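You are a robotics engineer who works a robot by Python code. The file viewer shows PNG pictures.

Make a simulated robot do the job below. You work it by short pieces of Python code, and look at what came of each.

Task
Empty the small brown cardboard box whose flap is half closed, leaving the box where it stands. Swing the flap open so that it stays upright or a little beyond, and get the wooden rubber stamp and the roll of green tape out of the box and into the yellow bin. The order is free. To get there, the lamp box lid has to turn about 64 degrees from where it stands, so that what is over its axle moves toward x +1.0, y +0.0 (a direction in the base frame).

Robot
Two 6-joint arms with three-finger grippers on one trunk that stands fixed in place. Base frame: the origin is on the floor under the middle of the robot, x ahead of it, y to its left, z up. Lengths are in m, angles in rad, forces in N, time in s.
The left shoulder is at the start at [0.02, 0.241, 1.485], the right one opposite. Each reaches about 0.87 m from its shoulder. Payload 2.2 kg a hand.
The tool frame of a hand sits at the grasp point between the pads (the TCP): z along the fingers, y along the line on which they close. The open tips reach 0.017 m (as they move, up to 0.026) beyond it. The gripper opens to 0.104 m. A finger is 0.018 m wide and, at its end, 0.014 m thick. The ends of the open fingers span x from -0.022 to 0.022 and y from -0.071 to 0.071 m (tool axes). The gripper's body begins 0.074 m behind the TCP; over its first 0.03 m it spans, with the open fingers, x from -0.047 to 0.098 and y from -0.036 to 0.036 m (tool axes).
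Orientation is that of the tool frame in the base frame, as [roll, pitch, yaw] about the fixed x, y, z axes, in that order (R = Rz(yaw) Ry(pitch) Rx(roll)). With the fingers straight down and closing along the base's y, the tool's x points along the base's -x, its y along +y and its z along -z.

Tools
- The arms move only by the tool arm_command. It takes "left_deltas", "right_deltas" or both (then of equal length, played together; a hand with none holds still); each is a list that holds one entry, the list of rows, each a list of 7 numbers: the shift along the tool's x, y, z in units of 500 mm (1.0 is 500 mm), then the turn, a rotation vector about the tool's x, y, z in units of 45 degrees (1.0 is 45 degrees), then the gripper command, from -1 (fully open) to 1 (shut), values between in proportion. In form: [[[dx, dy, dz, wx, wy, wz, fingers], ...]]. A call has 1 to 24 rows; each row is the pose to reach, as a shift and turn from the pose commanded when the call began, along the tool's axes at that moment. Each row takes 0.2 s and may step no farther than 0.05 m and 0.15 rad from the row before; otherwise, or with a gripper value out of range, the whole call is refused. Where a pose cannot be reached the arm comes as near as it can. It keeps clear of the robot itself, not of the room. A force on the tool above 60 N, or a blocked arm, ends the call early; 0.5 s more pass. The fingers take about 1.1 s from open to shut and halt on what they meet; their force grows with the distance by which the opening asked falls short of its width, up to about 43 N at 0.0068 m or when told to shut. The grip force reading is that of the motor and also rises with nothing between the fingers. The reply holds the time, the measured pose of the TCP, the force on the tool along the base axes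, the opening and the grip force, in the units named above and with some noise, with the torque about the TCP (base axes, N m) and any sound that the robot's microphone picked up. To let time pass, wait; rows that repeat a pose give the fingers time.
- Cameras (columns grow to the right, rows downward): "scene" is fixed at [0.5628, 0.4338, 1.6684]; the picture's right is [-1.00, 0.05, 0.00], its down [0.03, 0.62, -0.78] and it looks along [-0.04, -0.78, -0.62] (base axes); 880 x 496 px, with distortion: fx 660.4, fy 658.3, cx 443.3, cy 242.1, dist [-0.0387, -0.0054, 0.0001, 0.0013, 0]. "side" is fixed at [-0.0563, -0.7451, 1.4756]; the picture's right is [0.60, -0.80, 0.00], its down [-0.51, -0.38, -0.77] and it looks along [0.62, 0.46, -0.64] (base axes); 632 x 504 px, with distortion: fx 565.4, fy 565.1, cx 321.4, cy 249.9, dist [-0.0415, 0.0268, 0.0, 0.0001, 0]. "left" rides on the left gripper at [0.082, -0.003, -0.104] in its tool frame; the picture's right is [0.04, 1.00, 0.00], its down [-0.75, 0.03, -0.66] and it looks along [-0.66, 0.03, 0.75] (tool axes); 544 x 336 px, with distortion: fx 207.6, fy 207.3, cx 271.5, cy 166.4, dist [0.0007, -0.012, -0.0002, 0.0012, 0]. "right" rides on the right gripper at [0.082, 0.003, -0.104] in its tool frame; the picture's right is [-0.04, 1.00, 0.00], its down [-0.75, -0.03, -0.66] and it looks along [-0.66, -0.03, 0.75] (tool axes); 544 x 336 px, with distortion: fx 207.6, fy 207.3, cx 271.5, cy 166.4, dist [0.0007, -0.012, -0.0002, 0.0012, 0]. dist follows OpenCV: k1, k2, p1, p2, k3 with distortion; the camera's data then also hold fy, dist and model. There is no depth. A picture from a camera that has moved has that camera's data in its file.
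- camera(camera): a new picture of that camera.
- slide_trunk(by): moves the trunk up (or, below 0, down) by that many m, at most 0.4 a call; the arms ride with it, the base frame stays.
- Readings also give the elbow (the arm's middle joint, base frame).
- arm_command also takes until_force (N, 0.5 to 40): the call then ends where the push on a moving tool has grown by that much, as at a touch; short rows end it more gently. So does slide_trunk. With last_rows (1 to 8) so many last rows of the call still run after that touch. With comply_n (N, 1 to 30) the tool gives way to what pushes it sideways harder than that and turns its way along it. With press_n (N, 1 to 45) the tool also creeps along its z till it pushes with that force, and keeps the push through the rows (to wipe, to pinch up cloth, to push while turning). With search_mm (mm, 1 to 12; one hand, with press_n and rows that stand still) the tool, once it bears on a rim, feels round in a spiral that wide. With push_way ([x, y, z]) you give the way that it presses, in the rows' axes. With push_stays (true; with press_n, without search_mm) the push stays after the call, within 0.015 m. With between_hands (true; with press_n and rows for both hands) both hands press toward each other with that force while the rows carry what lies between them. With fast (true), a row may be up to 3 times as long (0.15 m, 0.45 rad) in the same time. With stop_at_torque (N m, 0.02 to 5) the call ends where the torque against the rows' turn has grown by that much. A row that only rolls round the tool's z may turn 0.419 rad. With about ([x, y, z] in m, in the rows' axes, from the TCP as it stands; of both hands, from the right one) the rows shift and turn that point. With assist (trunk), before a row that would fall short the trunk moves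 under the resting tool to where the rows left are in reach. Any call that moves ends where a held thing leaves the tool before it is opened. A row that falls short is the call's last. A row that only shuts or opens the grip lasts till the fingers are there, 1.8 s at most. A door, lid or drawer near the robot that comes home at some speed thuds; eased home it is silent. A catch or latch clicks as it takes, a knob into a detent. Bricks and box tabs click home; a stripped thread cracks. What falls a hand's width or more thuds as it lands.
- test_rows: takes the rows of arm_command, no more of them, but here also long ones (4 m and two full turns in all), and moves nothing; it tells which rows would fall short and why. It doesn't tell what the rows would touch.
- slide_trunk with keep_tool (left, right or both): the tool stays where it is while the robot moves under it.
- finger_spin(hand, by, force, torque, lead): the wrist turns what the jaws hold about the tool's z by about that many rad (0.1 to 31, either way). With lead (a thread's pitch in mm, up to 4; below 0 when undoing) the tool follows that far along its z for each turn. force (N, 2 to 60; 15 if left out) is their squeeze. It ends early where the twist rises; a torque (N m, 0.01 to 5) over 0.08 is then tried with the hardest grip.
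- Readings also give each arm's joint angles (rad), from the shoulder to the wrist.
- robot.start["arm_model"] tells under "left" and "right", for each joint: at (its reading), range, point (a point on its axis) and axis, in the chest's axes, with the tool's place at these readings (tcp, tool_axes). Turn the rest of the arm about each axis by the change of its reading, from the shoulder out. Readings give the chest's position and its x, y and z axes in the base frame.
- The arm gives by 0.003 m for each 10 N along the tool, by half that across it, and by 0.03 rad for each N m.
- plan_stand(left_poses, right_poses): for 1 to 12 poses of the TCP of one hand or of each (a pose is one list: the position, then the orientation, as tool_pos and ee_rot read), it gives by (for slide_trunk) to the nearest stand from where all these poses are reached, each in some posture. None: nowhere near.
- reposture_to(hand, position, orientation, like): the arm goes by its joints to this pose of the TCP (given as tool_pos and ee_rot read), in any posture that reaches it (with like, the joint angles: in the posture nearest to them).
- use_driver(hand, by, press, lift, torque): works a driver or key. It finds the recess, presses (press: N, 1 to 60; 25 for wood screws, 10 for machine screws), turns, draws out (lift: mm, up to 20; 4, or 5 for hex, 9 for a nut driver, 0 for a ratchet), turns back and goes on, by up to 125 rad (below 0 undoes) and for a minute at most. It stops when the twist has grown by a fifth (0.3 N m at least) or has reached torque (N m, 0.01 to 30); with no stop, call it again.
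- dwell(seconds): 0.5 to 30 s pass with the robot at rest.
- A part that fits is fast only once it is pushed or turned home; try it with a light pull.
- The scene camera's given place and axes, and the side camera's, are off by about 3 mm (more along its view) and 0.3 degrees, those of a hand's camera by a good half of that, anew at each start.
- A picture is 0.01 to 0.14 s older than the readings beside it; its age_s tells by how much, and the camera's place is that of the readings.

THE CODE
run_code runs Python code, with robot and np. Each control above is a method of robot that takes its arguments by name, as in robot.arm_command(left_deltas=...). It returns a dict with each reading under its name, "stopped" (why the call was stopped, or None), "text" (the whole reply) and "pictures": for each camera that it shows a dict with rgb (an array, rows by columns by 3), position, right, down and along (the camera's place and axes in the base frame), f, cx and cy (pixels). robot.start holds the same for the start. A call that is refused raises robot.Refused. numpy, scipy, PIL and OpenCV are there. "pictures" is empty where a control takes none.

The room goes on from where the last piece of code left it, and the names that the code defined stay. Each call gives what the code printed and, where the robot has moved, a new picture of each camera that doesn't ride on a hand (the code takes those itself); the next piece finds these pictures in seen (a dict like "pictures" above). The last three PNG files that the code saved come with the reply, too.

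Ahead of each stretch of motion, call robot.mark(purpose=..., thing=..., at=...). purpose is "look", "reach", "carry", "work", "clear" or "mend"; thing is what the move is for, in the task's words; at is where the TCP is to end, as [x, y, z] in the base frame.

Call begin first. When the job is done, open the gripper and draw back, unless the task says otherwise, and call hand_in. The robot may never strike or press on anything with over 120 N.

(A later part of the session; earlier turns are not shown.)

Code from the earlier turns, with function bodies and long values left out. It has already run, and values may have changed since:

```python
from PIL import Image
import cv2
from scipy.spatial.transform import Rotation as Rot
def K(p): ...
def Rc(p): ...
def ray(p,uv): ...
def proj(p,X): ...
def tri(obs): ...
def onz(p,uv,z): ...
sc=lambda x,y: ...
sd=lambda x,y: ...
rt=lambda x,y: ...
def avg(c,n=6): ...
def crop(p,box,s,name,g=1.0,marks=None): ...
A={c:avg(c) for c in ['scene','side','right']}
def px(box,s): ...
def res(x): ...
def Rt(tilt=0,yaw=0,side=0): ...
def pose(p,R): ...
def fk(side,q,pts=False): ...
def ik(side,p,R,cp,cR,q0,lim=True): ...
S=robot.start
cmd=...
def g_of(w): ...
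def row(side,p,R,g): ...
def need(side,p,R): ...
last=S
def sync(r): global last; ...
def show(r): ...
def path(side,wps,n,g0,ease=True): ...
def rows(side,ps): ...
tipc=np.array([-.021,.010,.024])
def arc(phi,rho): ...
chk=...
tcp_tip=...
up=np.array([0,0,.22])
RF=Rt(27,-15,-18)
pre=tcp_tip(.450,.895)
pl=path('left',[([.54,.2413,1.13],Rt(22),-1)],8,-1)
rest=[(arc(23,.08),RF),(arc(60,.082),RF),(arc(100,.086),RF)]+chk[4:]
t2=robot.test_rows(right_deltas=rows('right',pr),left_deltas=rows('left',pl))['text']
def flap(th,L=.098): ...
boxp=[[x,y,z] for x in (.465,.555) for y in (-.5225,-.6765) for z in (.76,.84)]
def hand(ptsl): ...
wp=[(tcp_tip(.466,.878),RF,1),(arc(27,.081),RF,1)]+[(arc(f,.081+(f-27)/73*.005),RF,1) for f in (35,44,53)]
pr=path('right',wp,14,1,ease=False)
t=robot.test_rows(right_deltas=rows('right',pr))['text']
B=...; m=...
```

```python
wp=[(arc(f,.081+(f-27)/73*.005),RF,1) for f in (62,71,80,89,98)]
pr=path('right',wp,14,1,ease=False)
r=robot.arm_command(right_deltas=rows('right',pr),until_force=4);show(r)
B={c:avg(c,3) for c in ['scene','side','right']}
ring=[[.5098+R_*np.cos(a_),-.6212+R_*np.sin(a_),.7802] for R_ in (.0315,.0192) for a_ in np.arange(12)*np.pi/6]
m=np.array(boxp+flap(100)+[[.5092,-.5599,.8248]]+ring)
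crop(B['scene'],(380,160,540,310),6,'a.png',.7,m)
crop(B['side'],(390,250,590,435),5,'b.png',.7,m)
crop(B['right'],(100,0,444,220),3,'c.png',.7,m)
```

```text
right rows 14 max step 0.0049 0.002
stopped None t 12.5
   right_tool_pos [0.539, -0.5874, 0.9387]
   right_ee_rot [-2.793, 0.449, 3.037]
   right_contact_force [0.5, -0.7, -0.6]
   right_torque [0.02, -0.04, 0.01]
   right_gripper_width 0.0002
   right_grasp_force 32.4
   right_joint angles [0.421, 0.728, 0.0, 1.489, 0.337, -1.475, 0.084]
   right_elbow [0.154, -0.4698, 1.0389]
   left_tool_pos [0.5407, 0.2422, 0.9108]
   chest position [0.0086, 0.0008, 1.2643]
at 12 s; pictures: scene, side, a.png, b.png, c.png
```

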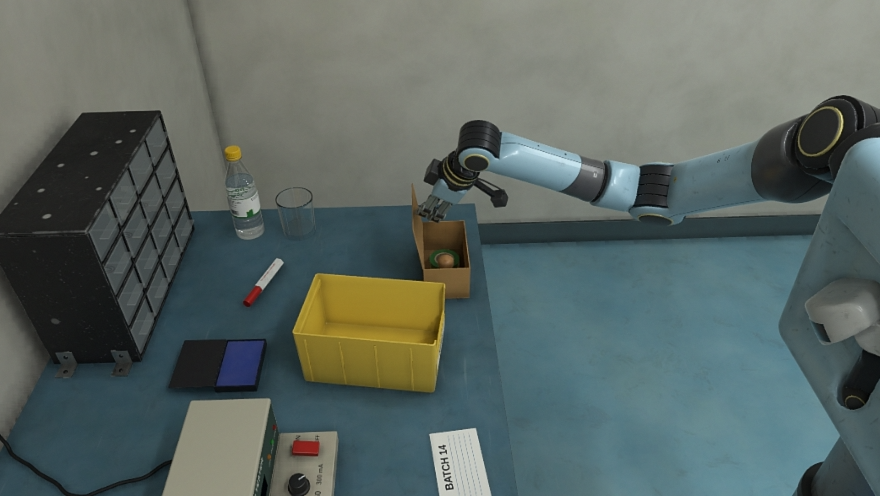

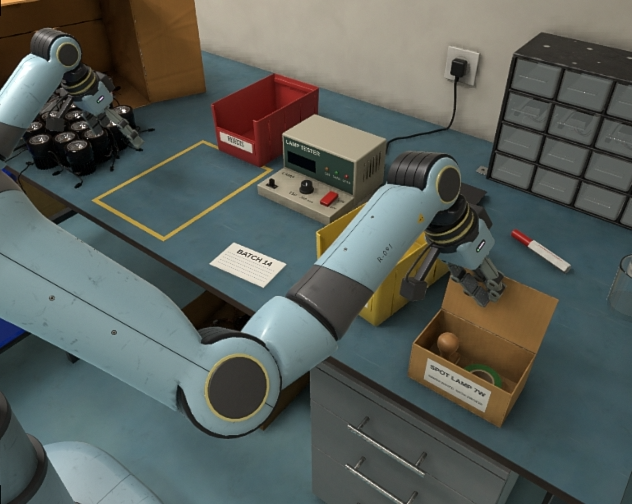

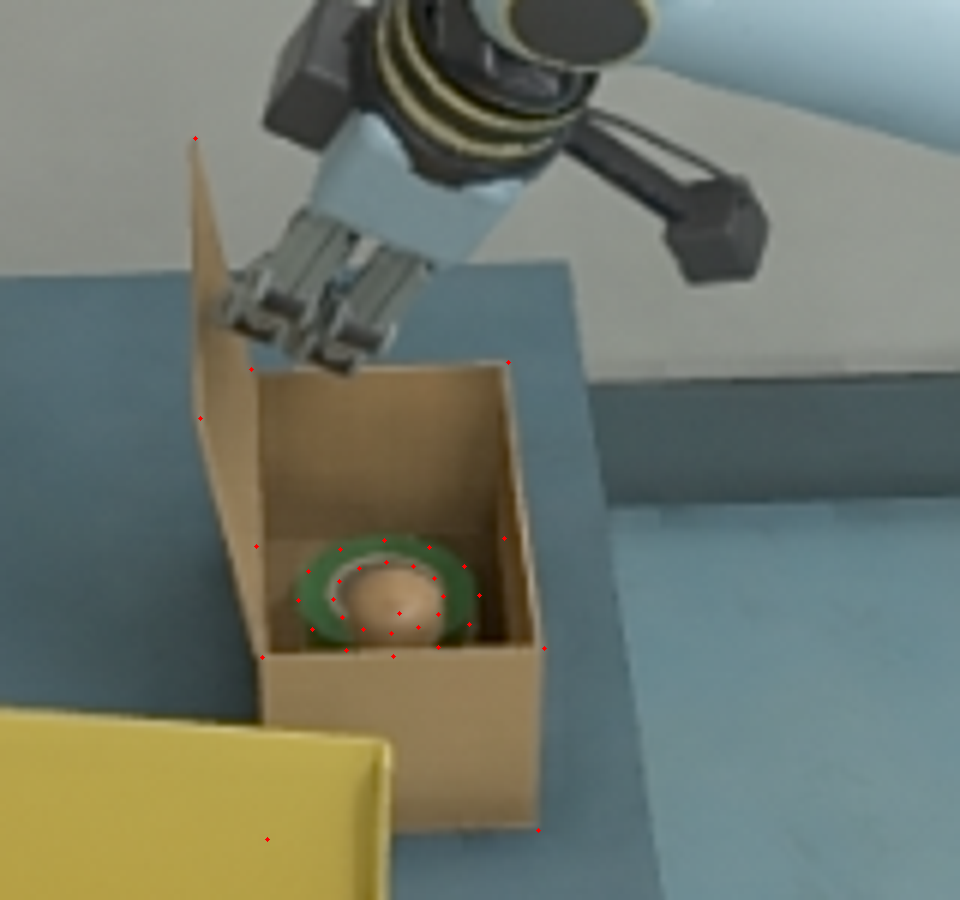

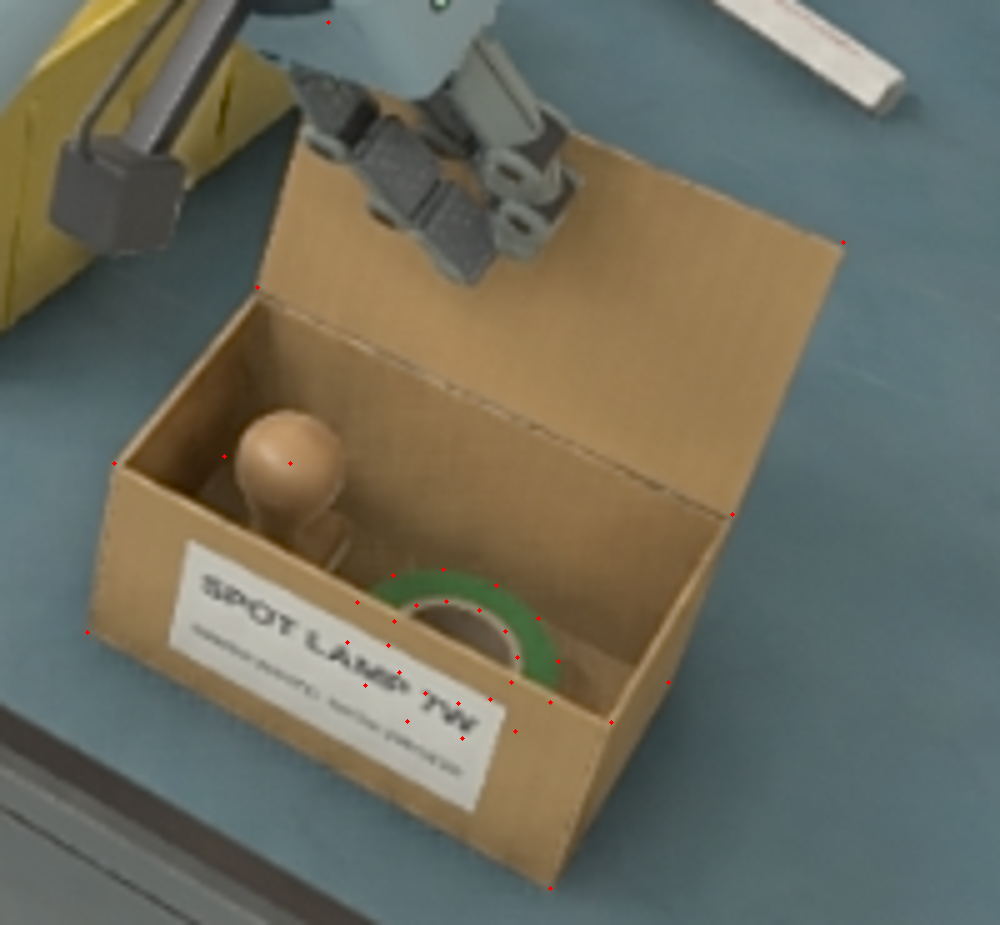

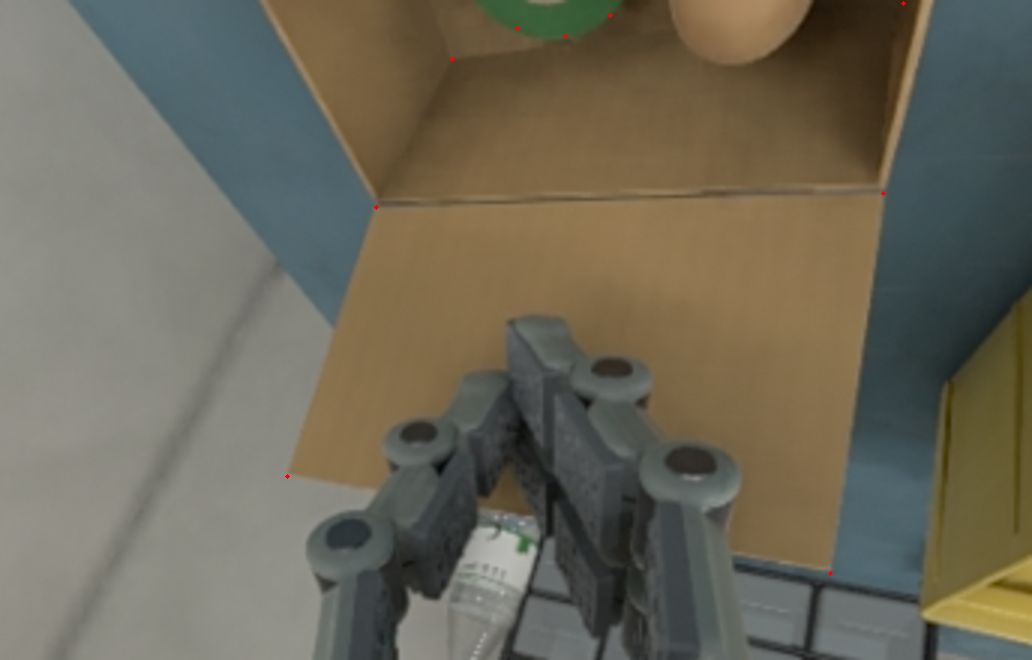

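```python
def rect(p,tp,tR,xpl,name=None):
    ys=np.arange(-.08,.08,.0002);zs=np.arange(-.075,.035,.0002)
    Y,Z=np.meshgrid(ys,zs);T=np.stack([np.full(Y.size,xpl),Y.ravel(),Z.ravel()],1)
    uv=proj(p,T@tR.T+tp).reshape(*Y.shape,2).astype(np.float32)
    im=cv2.remap((255*(p['rgb']/255.)**.7).astype(np.uint8),uv[...,0],uv[...,1],cv2.INTER_CUBIC)
    for y in range(-70,80,10):
        u=int((y+80)*5);cv2.line(im,(u,0),(u,549),(255,0,0) if y==0 else (255,255,0),1);cv2.putText(im,str(y),(u+2,545),0,.4,(255,255,255))
    for z in range(-70,35,10):
        v=int((z+75)*5);cv2.line(im,(0,v),(799,v),(255,0,0) if z==0 else (255,255,0),1);cv2.putText(im,str(z),(2,v-2),0,.4,(255,255,255))
    return im
tp0=np.array(S['right_tool_pos']);tR0=Rot.from_euler('xyz',S['right_ee_rot']).as_matrix()
def both(p,tp,tR): return np.hstack([rect(p,tp,tR,.009)[:,:400],rect(p,tp,tR,.022)[:,400:]])
Image.fromarray(np.vstack([both(A['right'],tp0,tR0),both(B['right'],*cmd['right'])])).save('a.png')
```

```text
at 12 s; pictures: a.png
```

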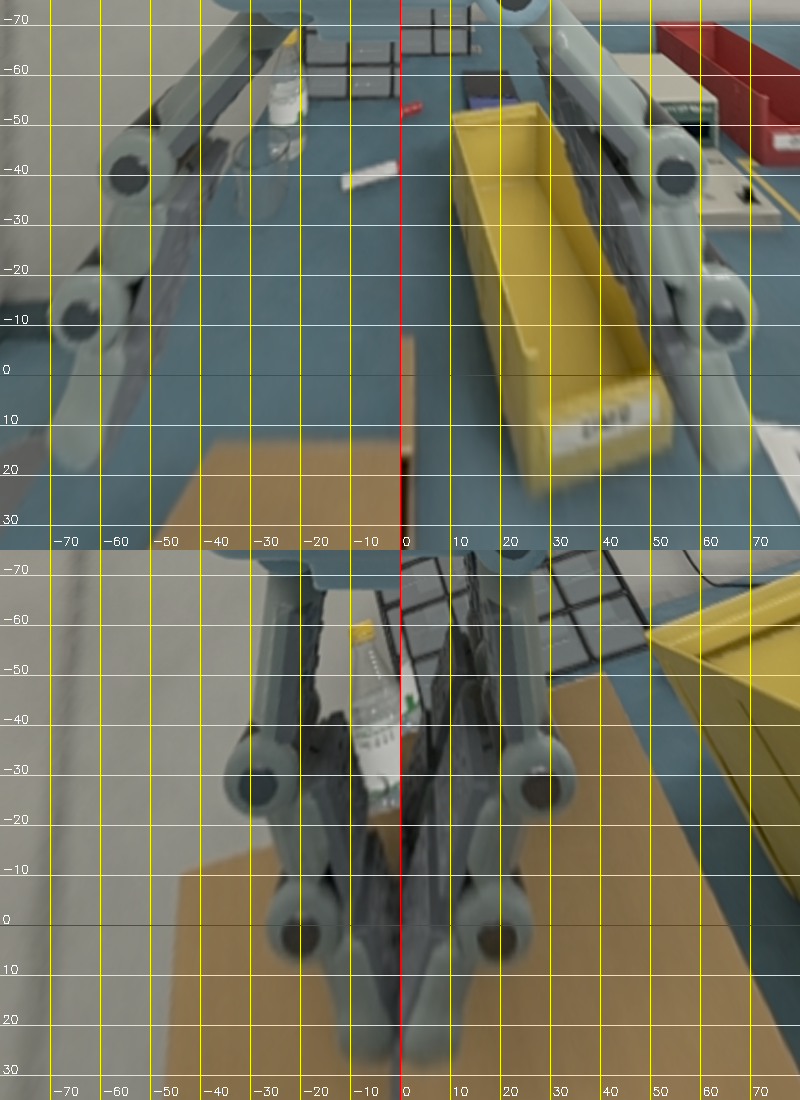

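```python
cp=np.array(last['chest position']);cR=np.array(last['chest axes']).T
KN=np.array([.5092,-.560,.824]);RS=Rt(20,0,25)
def at_knob(k,R,d=.016): return np.array(k)-R[:,2]*d
def yawed(R,a): return Rot.from_euler('z',a,degrees=True).as_matrix()@R
later=[(at_knob(KN,RS),RS),(at_knob(KN+[0,0,.1],RS),RS),(at_knob([.53,-.52,.975],yawed(RS,-10)),yawed(RS,-10)),(at_knob([.60,-.42,.975],yawed(RS,-30)),yawed(RS,-30)),(at_knob([.68,-.37,.95],yawed(RS,-40)),yawed(RS,-40)),(at_knob([.68,-.37,.825],yawed(RS,-40)),yawed(RS,-40))]
for p,R in later: print(np.round(p,3),ik('right',p,R,cp,cR,last['right_joint angles'],False))
gS=g_of(.042)
pr=path('right',[([.512,-.586,.925],Rt(24,-8,0),.6),(at_knob(KN,RS,.061),RS,gS)],11,1)
t=robot.test_rows(right_deltas=[[row('right',*q) for q in pr]+[row('right',p,R,1) for p,R in later]])['text'];print(t)
if 'every row' in t:
    robot.mark(purpose='reach',thing='wooden rubber stamp',at=[float(v) for v in at_knob(KN,RS)])
    r=robot.arm_command(right_deltas=rows('right',pr));show(r)
    C={c:avg(c,4) for c in ['scene','side','right']}
    m=np.array(boxp+flap(100)+[KN]+ring)
    crop(C['scene'],(380,160,540,310),6,'a.png',.7,m)
    crop(C['side'],(390,250,590,435),5,'b.png',.7,m)
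    crop(C['right'],(100,0,444,260),3,'c.png',.7,m)
```

```text
[ 0.504 -0.566  0.838] (array([ 0.4967,  0.7981,  0.    ,  0.8584,  1.2426, -1.3956, -0.4784]), np.float64(1.216826981916682e-09))
[ 0.504 -0.566  0.938] (array([ 0.4796,  0.9306,  0.    ,  1.1081,  1.3371, -1.5224, -0.2659]), np.float64(5.369172709798053e-10))
[ 0.524 -0.525  0.989] (array([ 0.4544,  0.9504,  0.    ,  1.3674,  1.2983, -1.4935,  0.1265]), np.float64(3.837300517158765e-09))
[ 0.592 -0.423  0.989] (array([ 0.5691,  0.6064,  0.    ,  1.5356,  0.7803, -1.5561,  0.6258]), np.float64(4.228295500508606e-15))
[ 0.672 -0.371  0.964] (array([ 0.7478,  0.3262,  0.    ,  1.2734,  0.4081, -1.4667,  0.6962]), np.float64(3.607507458660717e-14))
[ 0.672 -0.371  0.839] (array([ 0.6677,  0.2823,  0.    ,  1.0197,  0.403 , -1.1474,  0.6   ]), np.float64(2.347177466702871e-10))
every row is in reach
right rows 11 max step 0.0108 0.098
stopped None t 15.1
   right_tool_pos [0.4856, -0.5862, 0.8753]
   right_ee_rot [2.684, 0.309, 2.988]
   right_contact_force [-0.9, 0.2, 0.1]
   right_torque [-0.03, -0.03, 0.01]
   right_gripper_width 0.0415
   right_grasp_force 0.1
   right_joint angles [0.431, 0.897, 0.0, 0.972, 1.337, -1.44, -0.412]
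   right_elbow [0.1423, -0.5096, 1.0768]
   left_tool_pos [0.5407, 0.2421, 0.9108]
   chest position [0.0085, 0.0007, 1.2643]
at 15 s; pictures: scene, side, a.png, b.png, c.png
```

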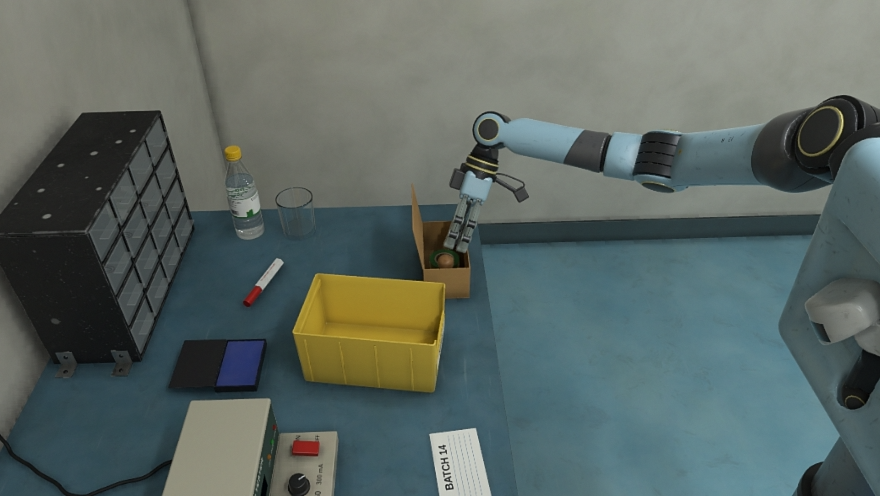

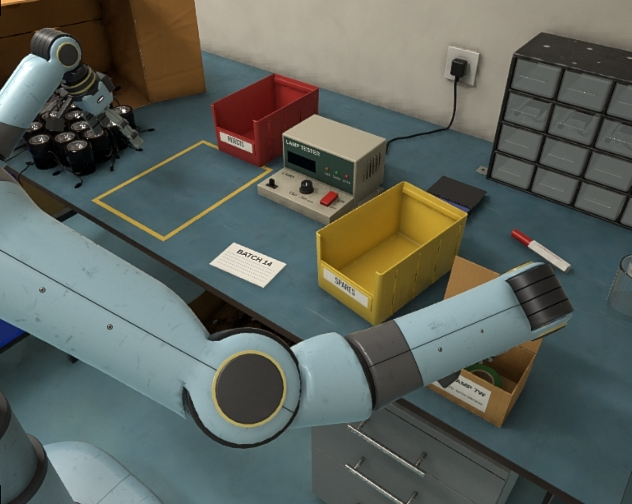

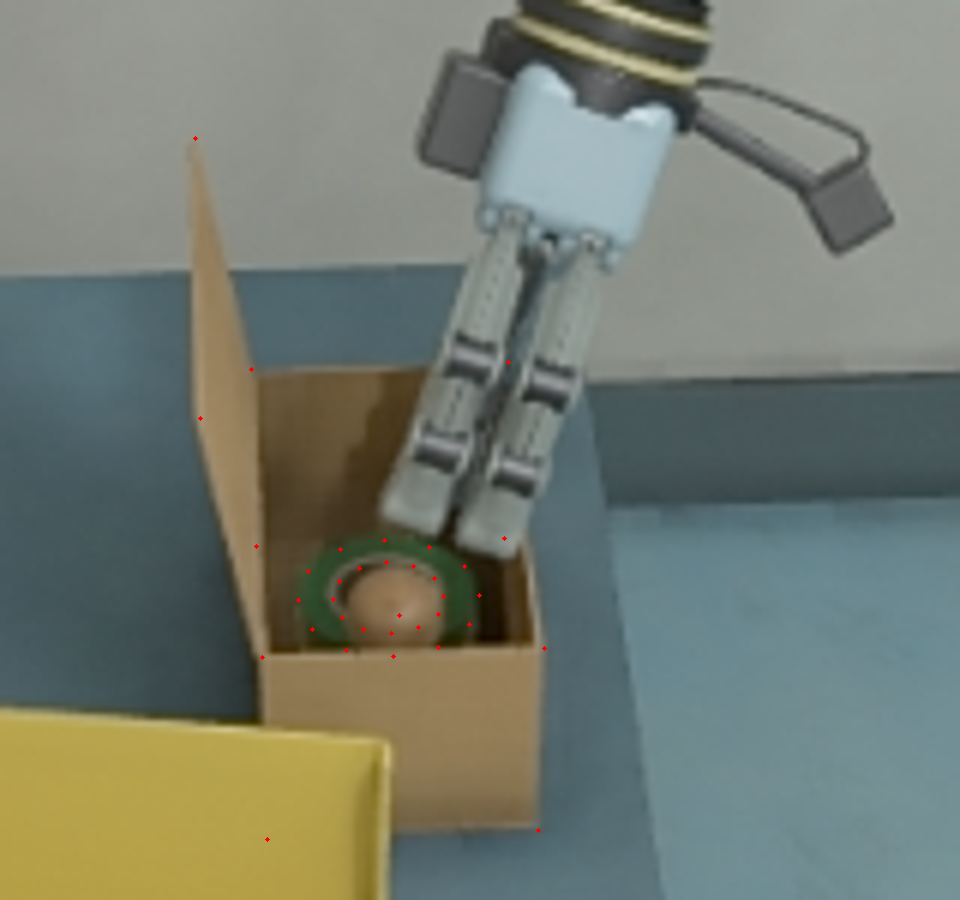

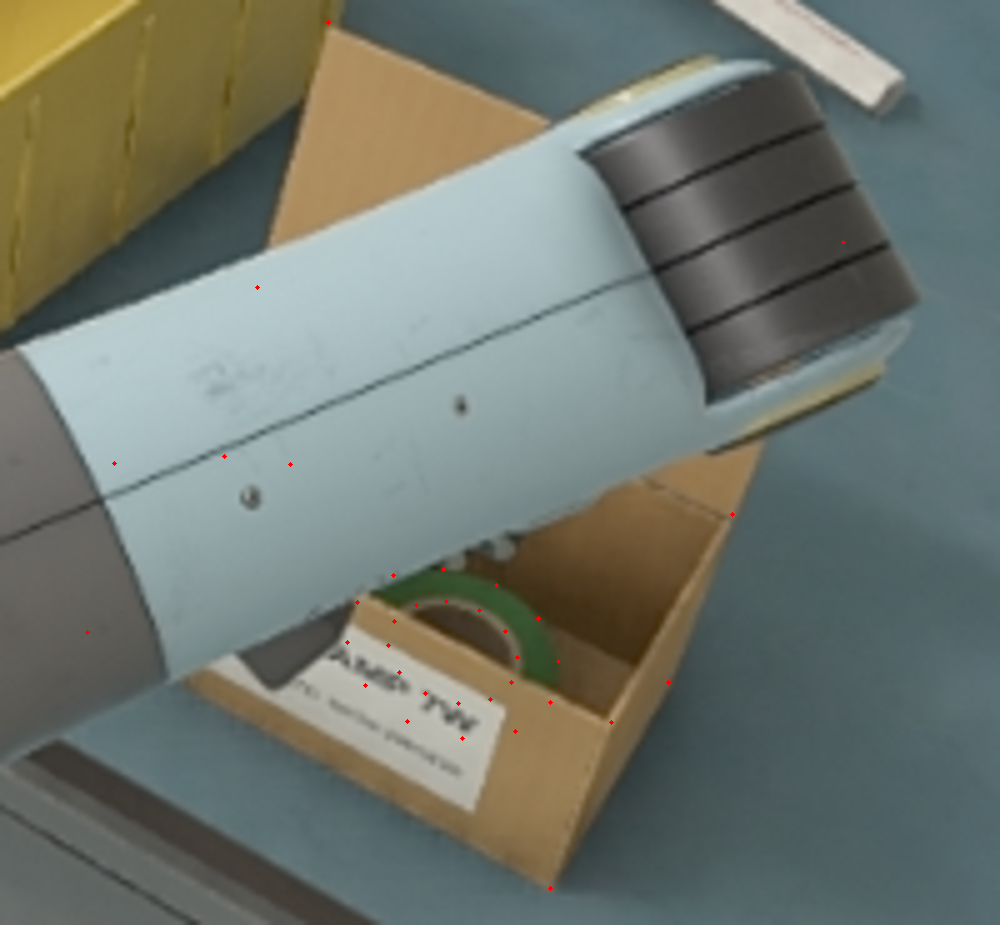

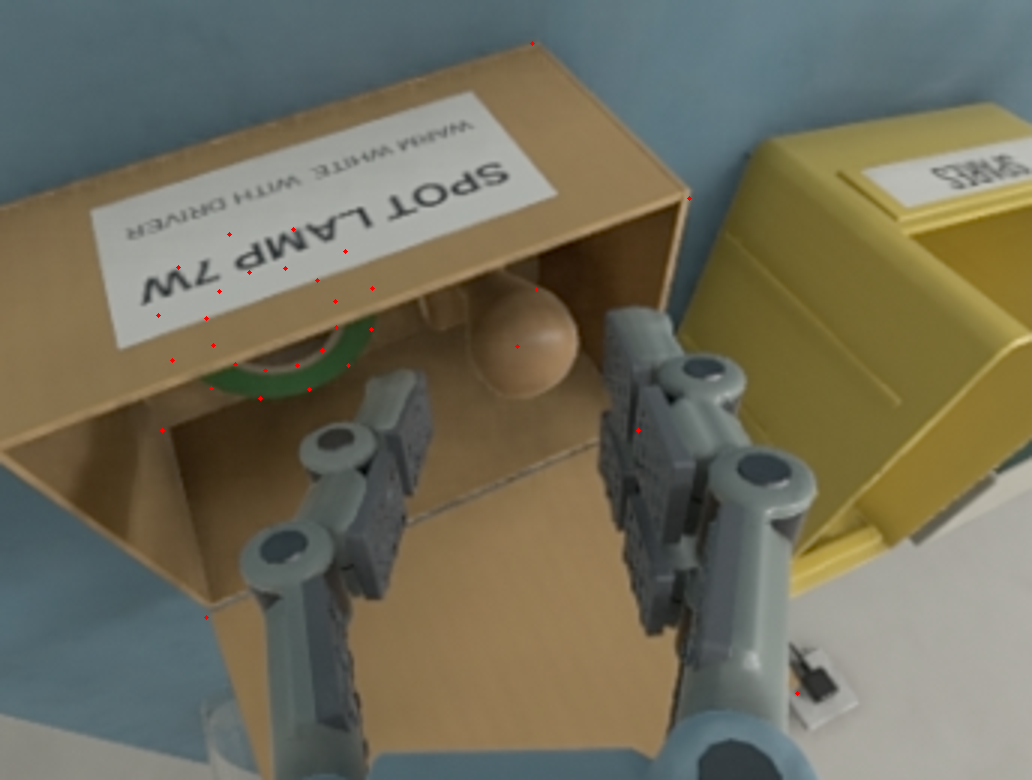

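```python
c3=px((100,0),3);a6=px((380,160),6)
tp,tR=cmd['right']
X,e=tri([(C['right'],c3(523,341)),(C['scene'],a6(396,614)),sd(370,334)]);print(X,e,tR.T@(X-tp))
for z in (.822,.824,.826):
    X=onz(C['right'],c3(523,341),z);print(X,tR.T@(X-tp))
for z in (.837,.838,.839):
    print('inner rim',[onz(C['right'],c3(*q),z) for q in [(677,201),(660,300),(8,452),(208,598)]])
Image.fromarray(both(C['right'],tp,tR)).save('a.png')
crop(C['right'],(230,70,330,150),10,'b.png',.7)
```

```text
[ 0.5095 -0.559   0.8241] [array([-0.9,  1.6]), array([0.4, 0.5]), array([-0.2, -0.3])] [-0.003   0.0032  0.0626]
[ 0.5104 -0.5572  0.822 ] [-0.0029  0.004   0.0654]
[ 0.5081 -0.5581  0.824 ] [-0.0015  0.004   0.0625]
[ 0.5058 -0.559   0.826 ] [-0.0001  0.004   0.0597]
inner rim [array([ 0.4674, -0.5232,  0.837 ]), array([ 0.4979, -0.5222,  0.837 ]), array([ 0.469 , -0.6735,  0.837 ]), array([ 0.5498, -0.6728,  0.837 ])]
inner rim [array([ 0.4665, -0.5241,  0.838 ]), array([ 0.4967, -0.523 ,  0.838 ]), array([ 0.4681, -0.6729,  0.838 ]), array([ 0.5481, -0.6722,  0.838 ])]
inner rim [array([ 0.4656, -0.5249,  0.839 ]), array([ 0.4955, -0.5239,  0.839 ]), array([ 0.4672, -0.6723,  0.839 ]), array([ 0.5464, -0.6716,  0.839 ])]
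at 15 s; pictures: a.png, b.png
```

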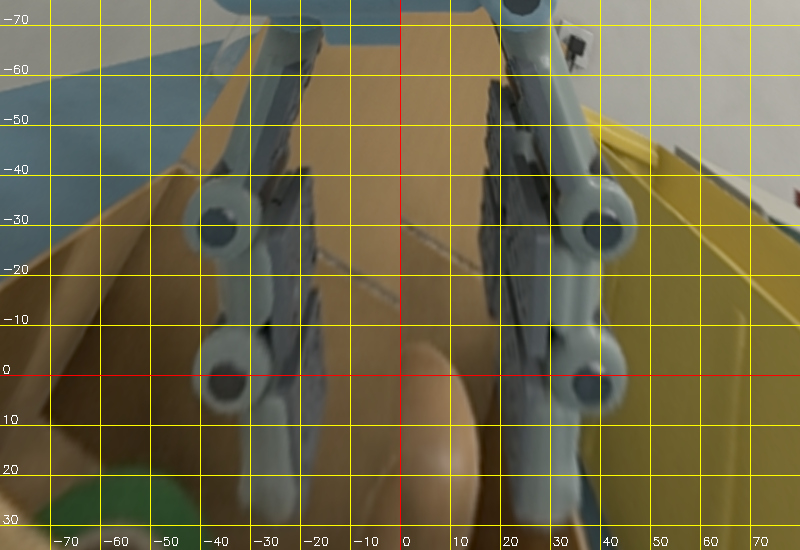

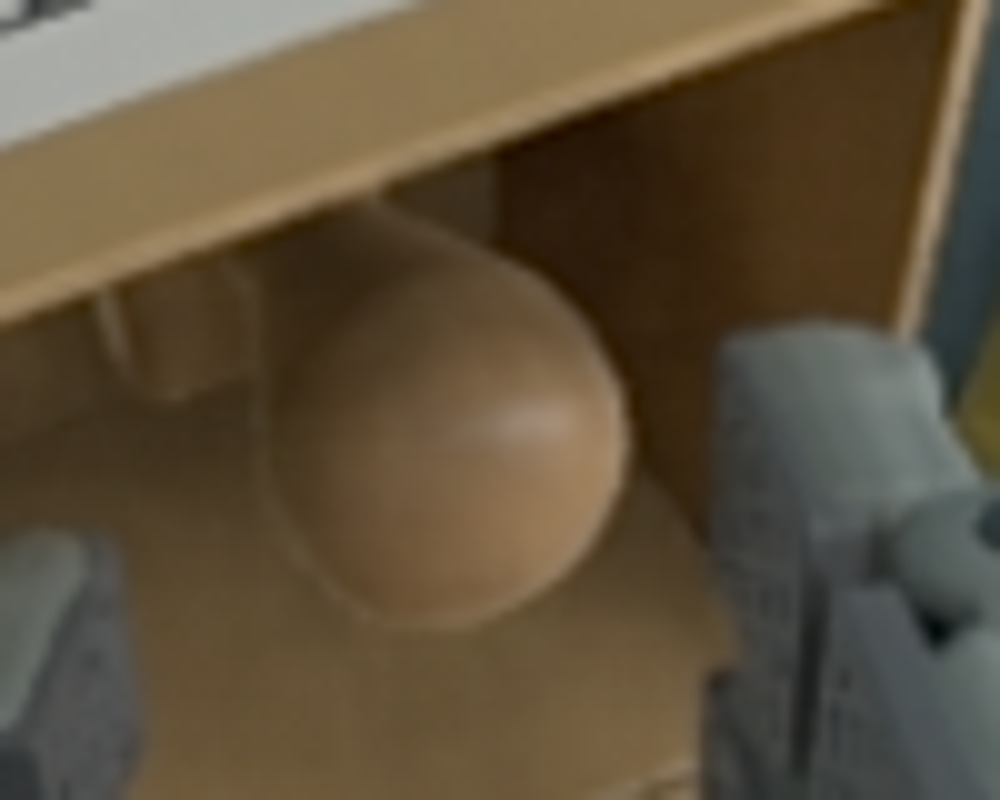

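```python
RS=Rt(20,0,21)
goal=at_knob(KN,RS,.0165)-RS[:,1]*.0008
pr=path('right',[(goal-RS[:,2]*.026,RS,gS),(goal,RS,gS)],8,gS)
r=robot.arm_command(right_deltas=rows('right',pr),until_force=3);show(r);print(goal)
C={c:avg(c,3) for c in ['scene','right']}
crop(C['scene'],(380,160,540,310),6,'a.png',.7,m)
crop(C['right'],(170,30,400,200),5,'c.png',.7,m)
```

```text
right rows 8 max step 0.0076 0.025
stopped None t 18.1
   right_tool_pos [0.5035, -0.5652, 0.8391]
   right_ee_rot [2.752, 0.322, 3.008]
   right_contact_force [-1.2, 0.4, 0.7]
   right_torque [-0.03, -0.03, 0.02]
   right_gripper_width 0.0415
   right_grasp_force 0.1
   right_joint angles [0.443, 0.806, 0.0, 0.969, 1.196, -1.372, -0.408]
   right_elbow [0.1512, -0.4896, 1.0596]
   left_tool_pos [0.5407, 0.2422, 0.9108]
   chest position [0.0086, 0.0008, 1.2643]
[ 0.5036 -0.5663  0.8382]
at 18 s; pictures: scene, side, a.png, c.png
```

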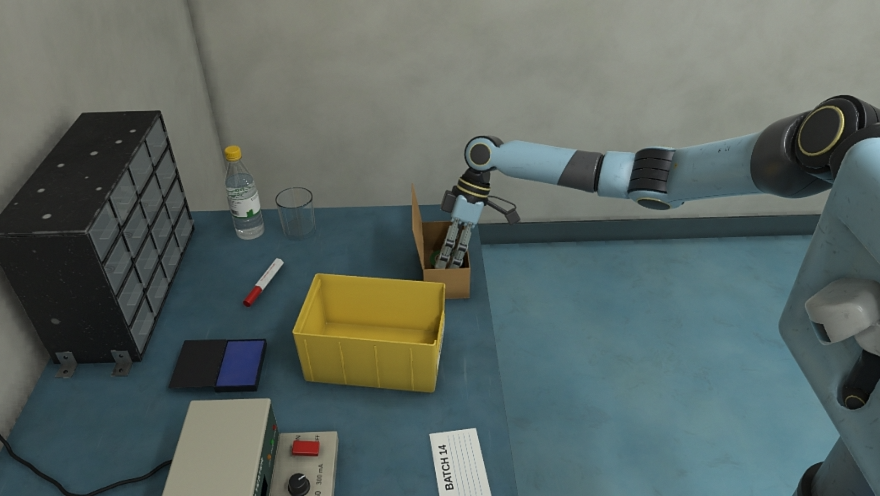

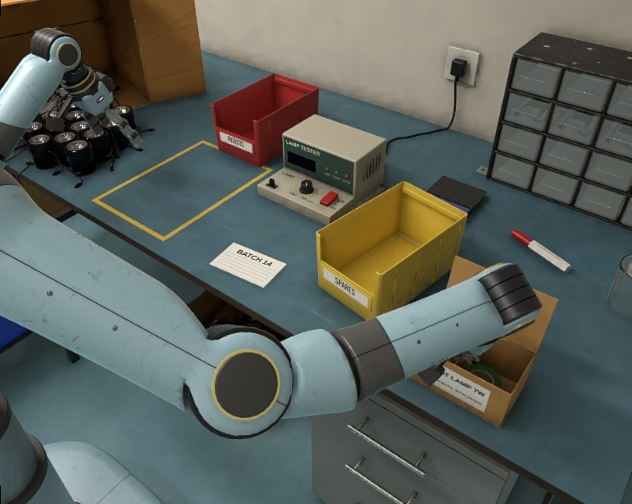

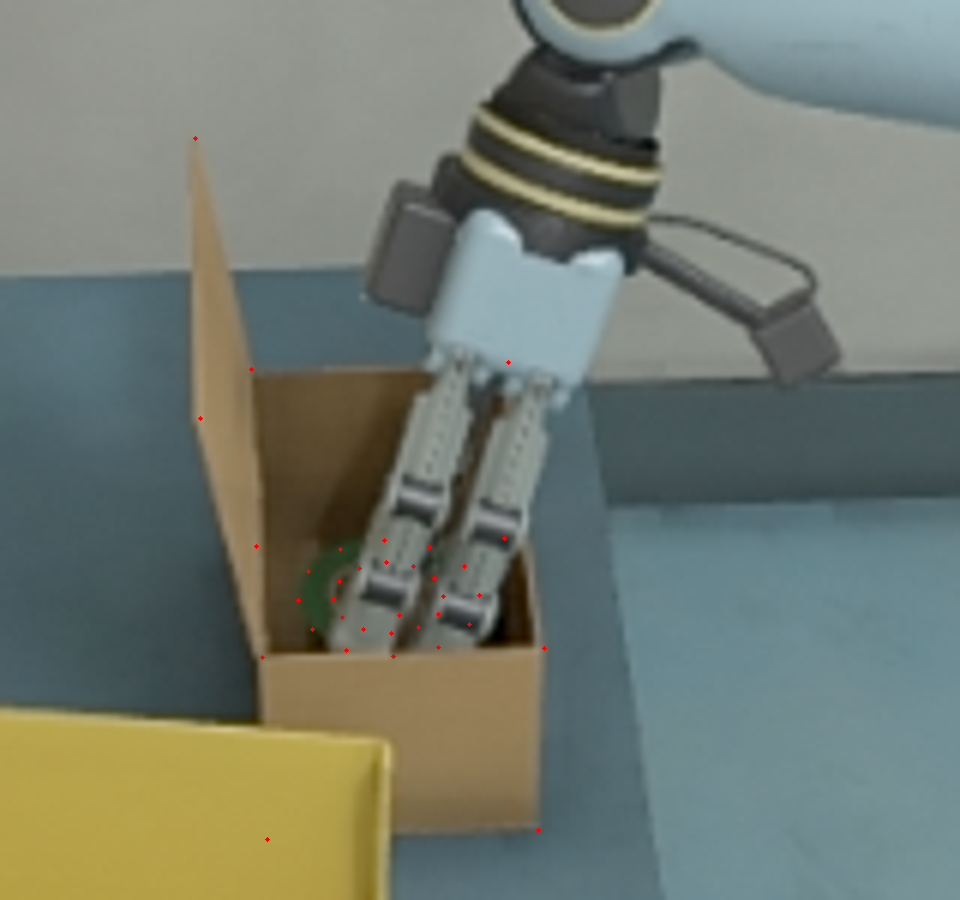

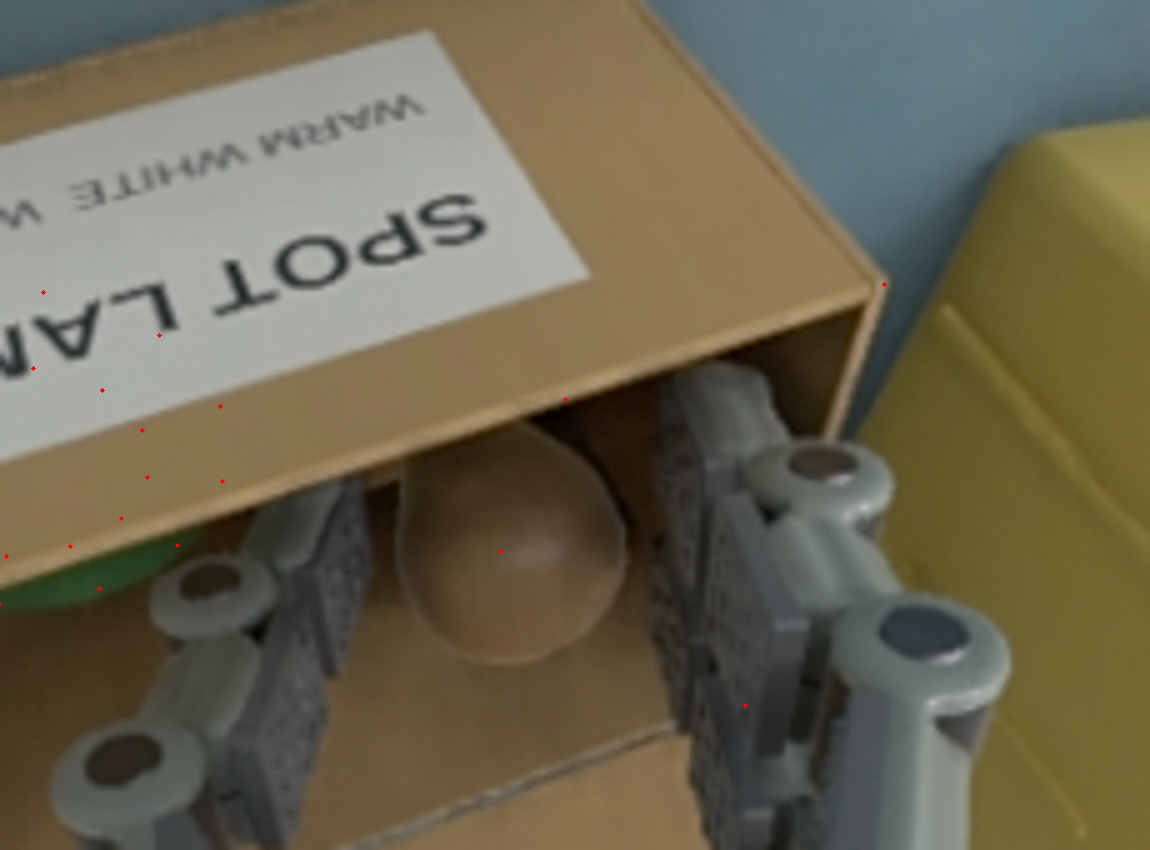

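```python
gH=g_of(.025)
r=robot.arm_command(right_deltas=[[[0,0,0,0,0,0,gH]]]);show(r)
Gp,GR=cmd['right']
p=avg('right',2);crop(p,(170,30,400,200),4,'a.png',.7,m)
if r['right_grasp_force']>8 and r['right_gripper_width']>.026:
    RP=yawed(GR,-40);PL=at_knob([.685,-.377,.825],RP)
    robot.mark(purpose='carry',thing='wooden rubber stamp',at=[float(v) for v in PL])
    pr=path('right',[(Gp+[0,0,.075],GR,gH),(Gp+[.003,.006,.125],yawed(GR,-3),gH)],8,gH)
    r=robot.arm_command(right_deltas=rows('right',pr));show(r)
    C={c:avg(c,3) for c in ['scene','right']}
    crop(C['scene'],(380,120,540,310),5,'b.png',.7,m)
    crop(C['right'],(100,0,444,260),3,'c.png',.7,m)
```

```text
stopped None t 19.1
   right_tool_pos [0.5033, -0.5648, 0.8395]
   right_ee_rot [2.75, 0.322, 3.008]
   right_contact_force [0.0, -0.3, 1.3]
   right_torque [0.08, -0.03, 0.03]
   right_gripper_width 0.0307
   right_grasp_force 24.9
   right_joint angles [0.443, 0.806, 0.0, 0.97, 1.199, -1.372, -0.408]
   right_elbow [0.1512, -0.4896, 1.0596]
   left_tool_pos [0.5407, 0.2422, 0.9108]
   chest position [0.0085, 0.0009, 1.2643]
right rows 8 max step 0.0208 0.02
stopped None t 21.3
   right_tool_pos [0.5055, -0.5571, 0.9635]
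   right_ee_rot [2.753, 0.324, 2.958]
   right_contact_force [-0.2, -0.4, 0.3]
   right_torque [0.02, -0.04, 0.0]
   right_gripper_width 0.0307
   right_grasp_force 24.3
   right_joint angles [0.431, 0.976, 0.0, 1.281, 1.309, -1.503, -0.094]
   right_elbow [0.1317, -0.525, 1.099]
   left_tool_pos [0.5408, 0.242, 0.9107]
   chest position [0.0087, 0.0007, 1.2643]
at 21 s; pictures: scene, side, a.png, b.png, c.png
```

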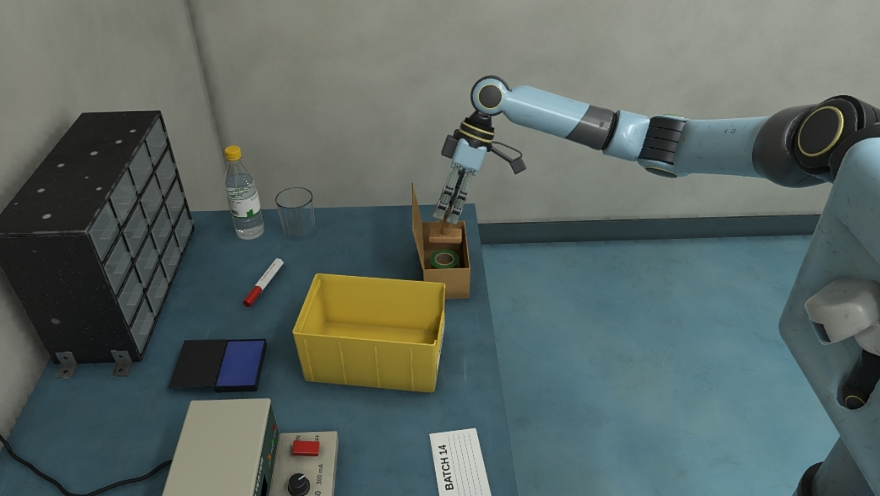

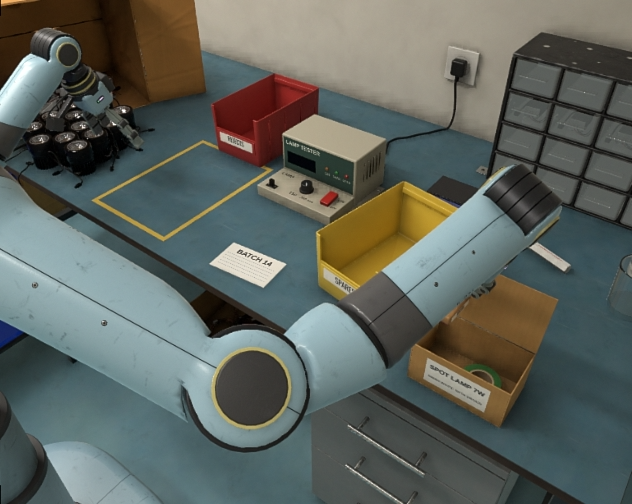

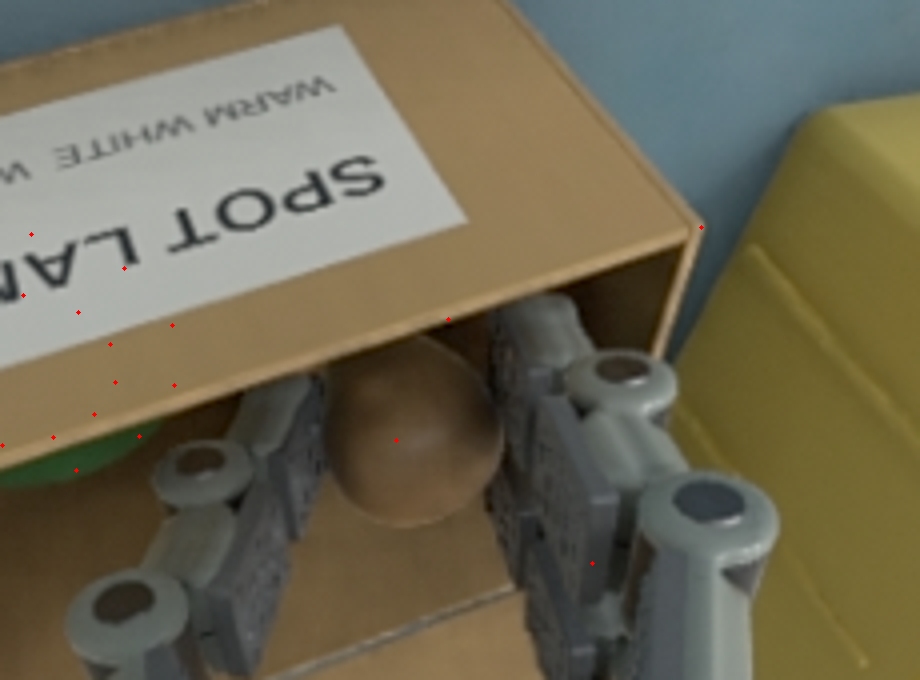

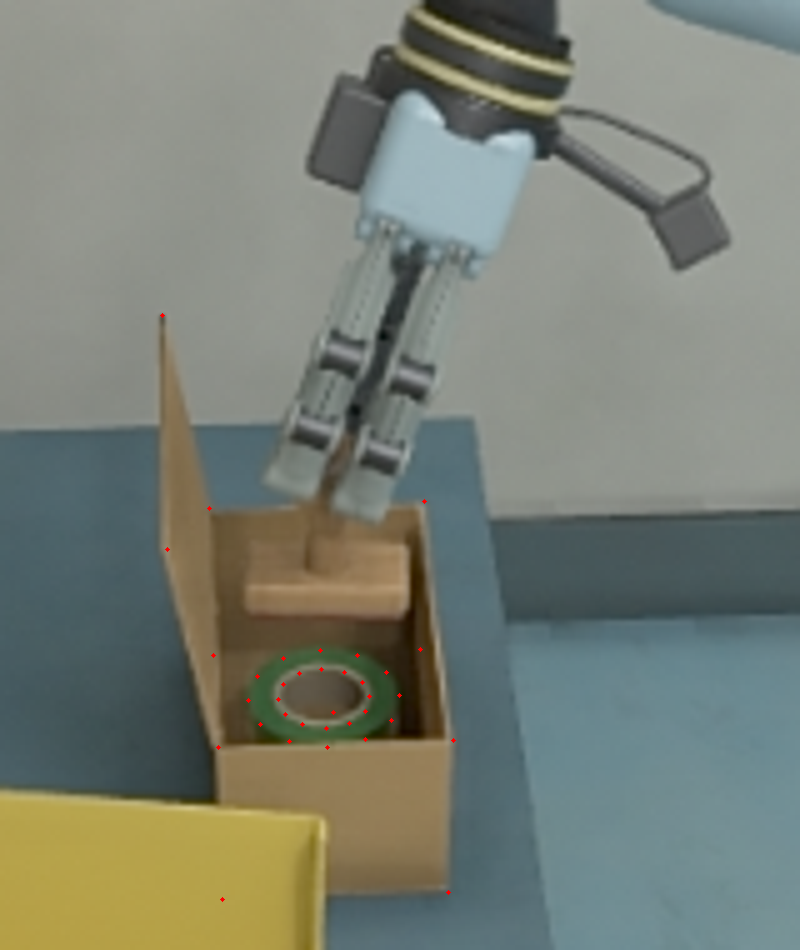

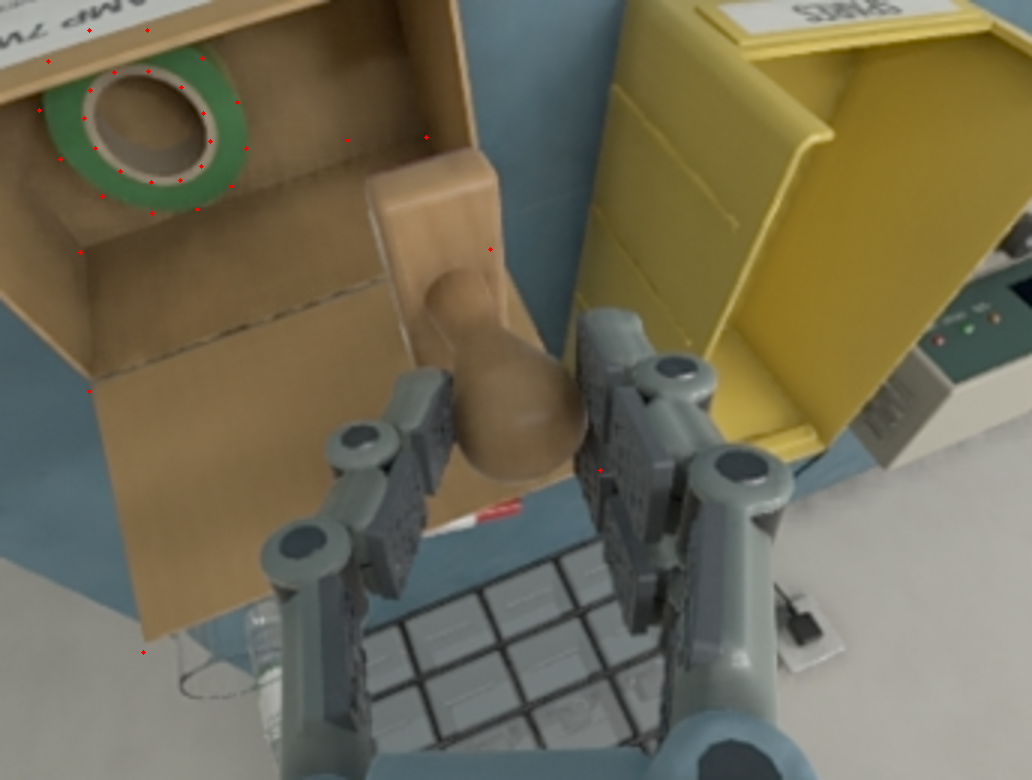

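```python
bc=np.array([.644,-.376,0]);bR=Rot.from_euler('z',-9.3,degrees=True).as_matrix()
def dbox(Pn,lo,hi): return np.linalg.norm(np.maximum(np.maximum(np.array(lo)-Pn,Pn-np.array(hi)),0),axis=1).min()
def grid(lo,hi,n=5): return np.array(np.meshgrid(*[np.linspace(a_,b_,n) for a_,b_ in zip(lo,hi)])).reshape(3,-1).T
def hand_pts(w):
    L=[grid([-.03,-.036,-.13],[.03,.036,-.07],8),grid([-.05,-.02,-.125],[-.03,.02,-.08]),grid([.068,-.014,-.125],[.105,.02,-.088])]
    for s,xw in ((1,.022),(-1,.009)):
        L+=[grid([-xw,s*w/2,.008],[xw,s*(w/2+.014),.027]),grid([-xw,s*w/2,-.008],[xw,s*(.027+.4*w),.008]),grid([-xw,s*w/2,-.05],[xw,s*(.035+.26*w),-.02])]
    return np.vstack(L)
def clear(W):
    Bn=(W-bc)@bR
    d=[dbox(Bn,[-.118,s*.072-.002,.76],[.118,s*.072+.002,.887]) for s in (1,-1)]+[dbox(Bn,[.108,-.073,.76],[.119,.073,.887]),dbox(Bn,[-.122,-.073,.76],[-.114,.073,.828])]+[dbox(Bn,[-.119,s*.068-.006,.76],[-.114,s*.068+.006,.887]) for s in (1,-1)]
    F=(W-[.554,0,.839])@Rot.from_euler('y',10,degrees=True).as_matrix()
    bx=[dbox(W,[.465,-.676,.76],[.468,-.523,.839]),dbox(W,[.551,-.676,.76],[.555,-.523,.839]),dbox(W,[.465,-.676,.76],[.555,-.673,.839]),dbox(W,[.465,-.526,.76],[.555,-.523,.839])]
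    return min(d),dbox(F,[-.001,-.677,0],[.002,-.522,.098]),min(bx)
def check(ps,w,extra=None):
    T=hand_pts(w) if extra is None else np.vstack([hand_pts(w),extra])
    prev=cmd['right'];D=[]
    for p,R,g in ps:
        D.append(clear(T@R.T+p));D.append(clear((T@R.T+p+T@prev[1].T+prev[0])/2));prev=(p,R)
    D=np.array(D);print('clearance bin, flap, box',D.min(0),D.argmin(0)//2);return D.min(0)
stampT=(grid([.48,-.576,.761],[.539,-.543,.781])-Gp)@GR
def kp(k,a): R=yawed(GR,a);return (at_knob(k,R,.017),R,gH)
pr=path('right',[kp([.52,-.495,.976],-8),kp([.575,-.425,.984],-17),kp([.65,-.382,.966],-27),kp([.683,-.378,.895],-30),kp([.685,-.378,.836],-30)],18,gH)
D=check(pr,.032,stampT)
t=robot.test_rows(right_deltas=rows('right',pr+[kp([.685,-.378,.818],-30)]))['text'];print(t)
if 'every row' in t and D.min()>.01:
    r=robot.arm_command(right_deltas=rows('right',pr));show(r)
    if r['stopped'] is None:
        pr=path('right',[kp([.685,-.378,.820],-30)],7,gH,ease=False)
        r=robot.arm_command(right_deltas=rows('right',pr),until_force=2);show(r)
    C={c:avg(c,3) for c in ['scene','right']}
    crop(C['scene'],(280,200,480,400),5,'b.png',.7)
    crop(C['right'],(100,0,444,260),3,'c.png',.7)
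```

```text
clearance bin, flap, box [0.0197 0.0187 0.0486] [17  0  0]
right rows 19 max step 0.0314 0.063
every row is in reach
right rows 18 max step 0.0314 0.063
stopped None t 25.4
   right_tool_pos [0.6774, -0.3804, 0.8517]
   right_ee_rot [2.749, 0.325, 2.484]
   right_contact_force [0.1, 0.2, -0.2]
   right_torque [-0.04, 0.03, -0.02]
   right_gripper_width 0.0307
   right_grasp_force 25.1
   right_joint angles [0.747, 0.302, 0.0, 0.935, 0.447, -1.215, 0.384]
   right_elbow [0.2664, -0.3435, 1.0379]
   left_tool_pos [0.5409, 0.2423, 0.9107]
   chest position [0.0089, 0.0009, 1.2643]
right rows 7 max step 0.0024 0.0
stopped stopped in row 6 (right hand): the force on the tool changed by as much as was asked; the commanded pose now lies on the row's line, as far along as the tool got t 27.1
   right_tool_pos [0.676, -0.3805, 0.8414]
   right_ee_rot [2.749, 0.325, 2.484]
   right_contact_force [0.4, -0.1, -0.3]
   right_torque [0.01, -0.01, 0.03]
   right_gripper_width 0.0307
   right_grasp_force 24.5
   right_joint angles [0.747, 0.298, 0.0, 0.906, 0.449, -1.187, 0.372]
   right_elbow [0.2657, -0.3423, 1.035]
   left_tool_pos [0.5408, 0.2423, 0.9107]
   chest position [0.0087, 0.0009, 1.2643]
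at 27 s; pictures: scene, side, b.png, c.png
```

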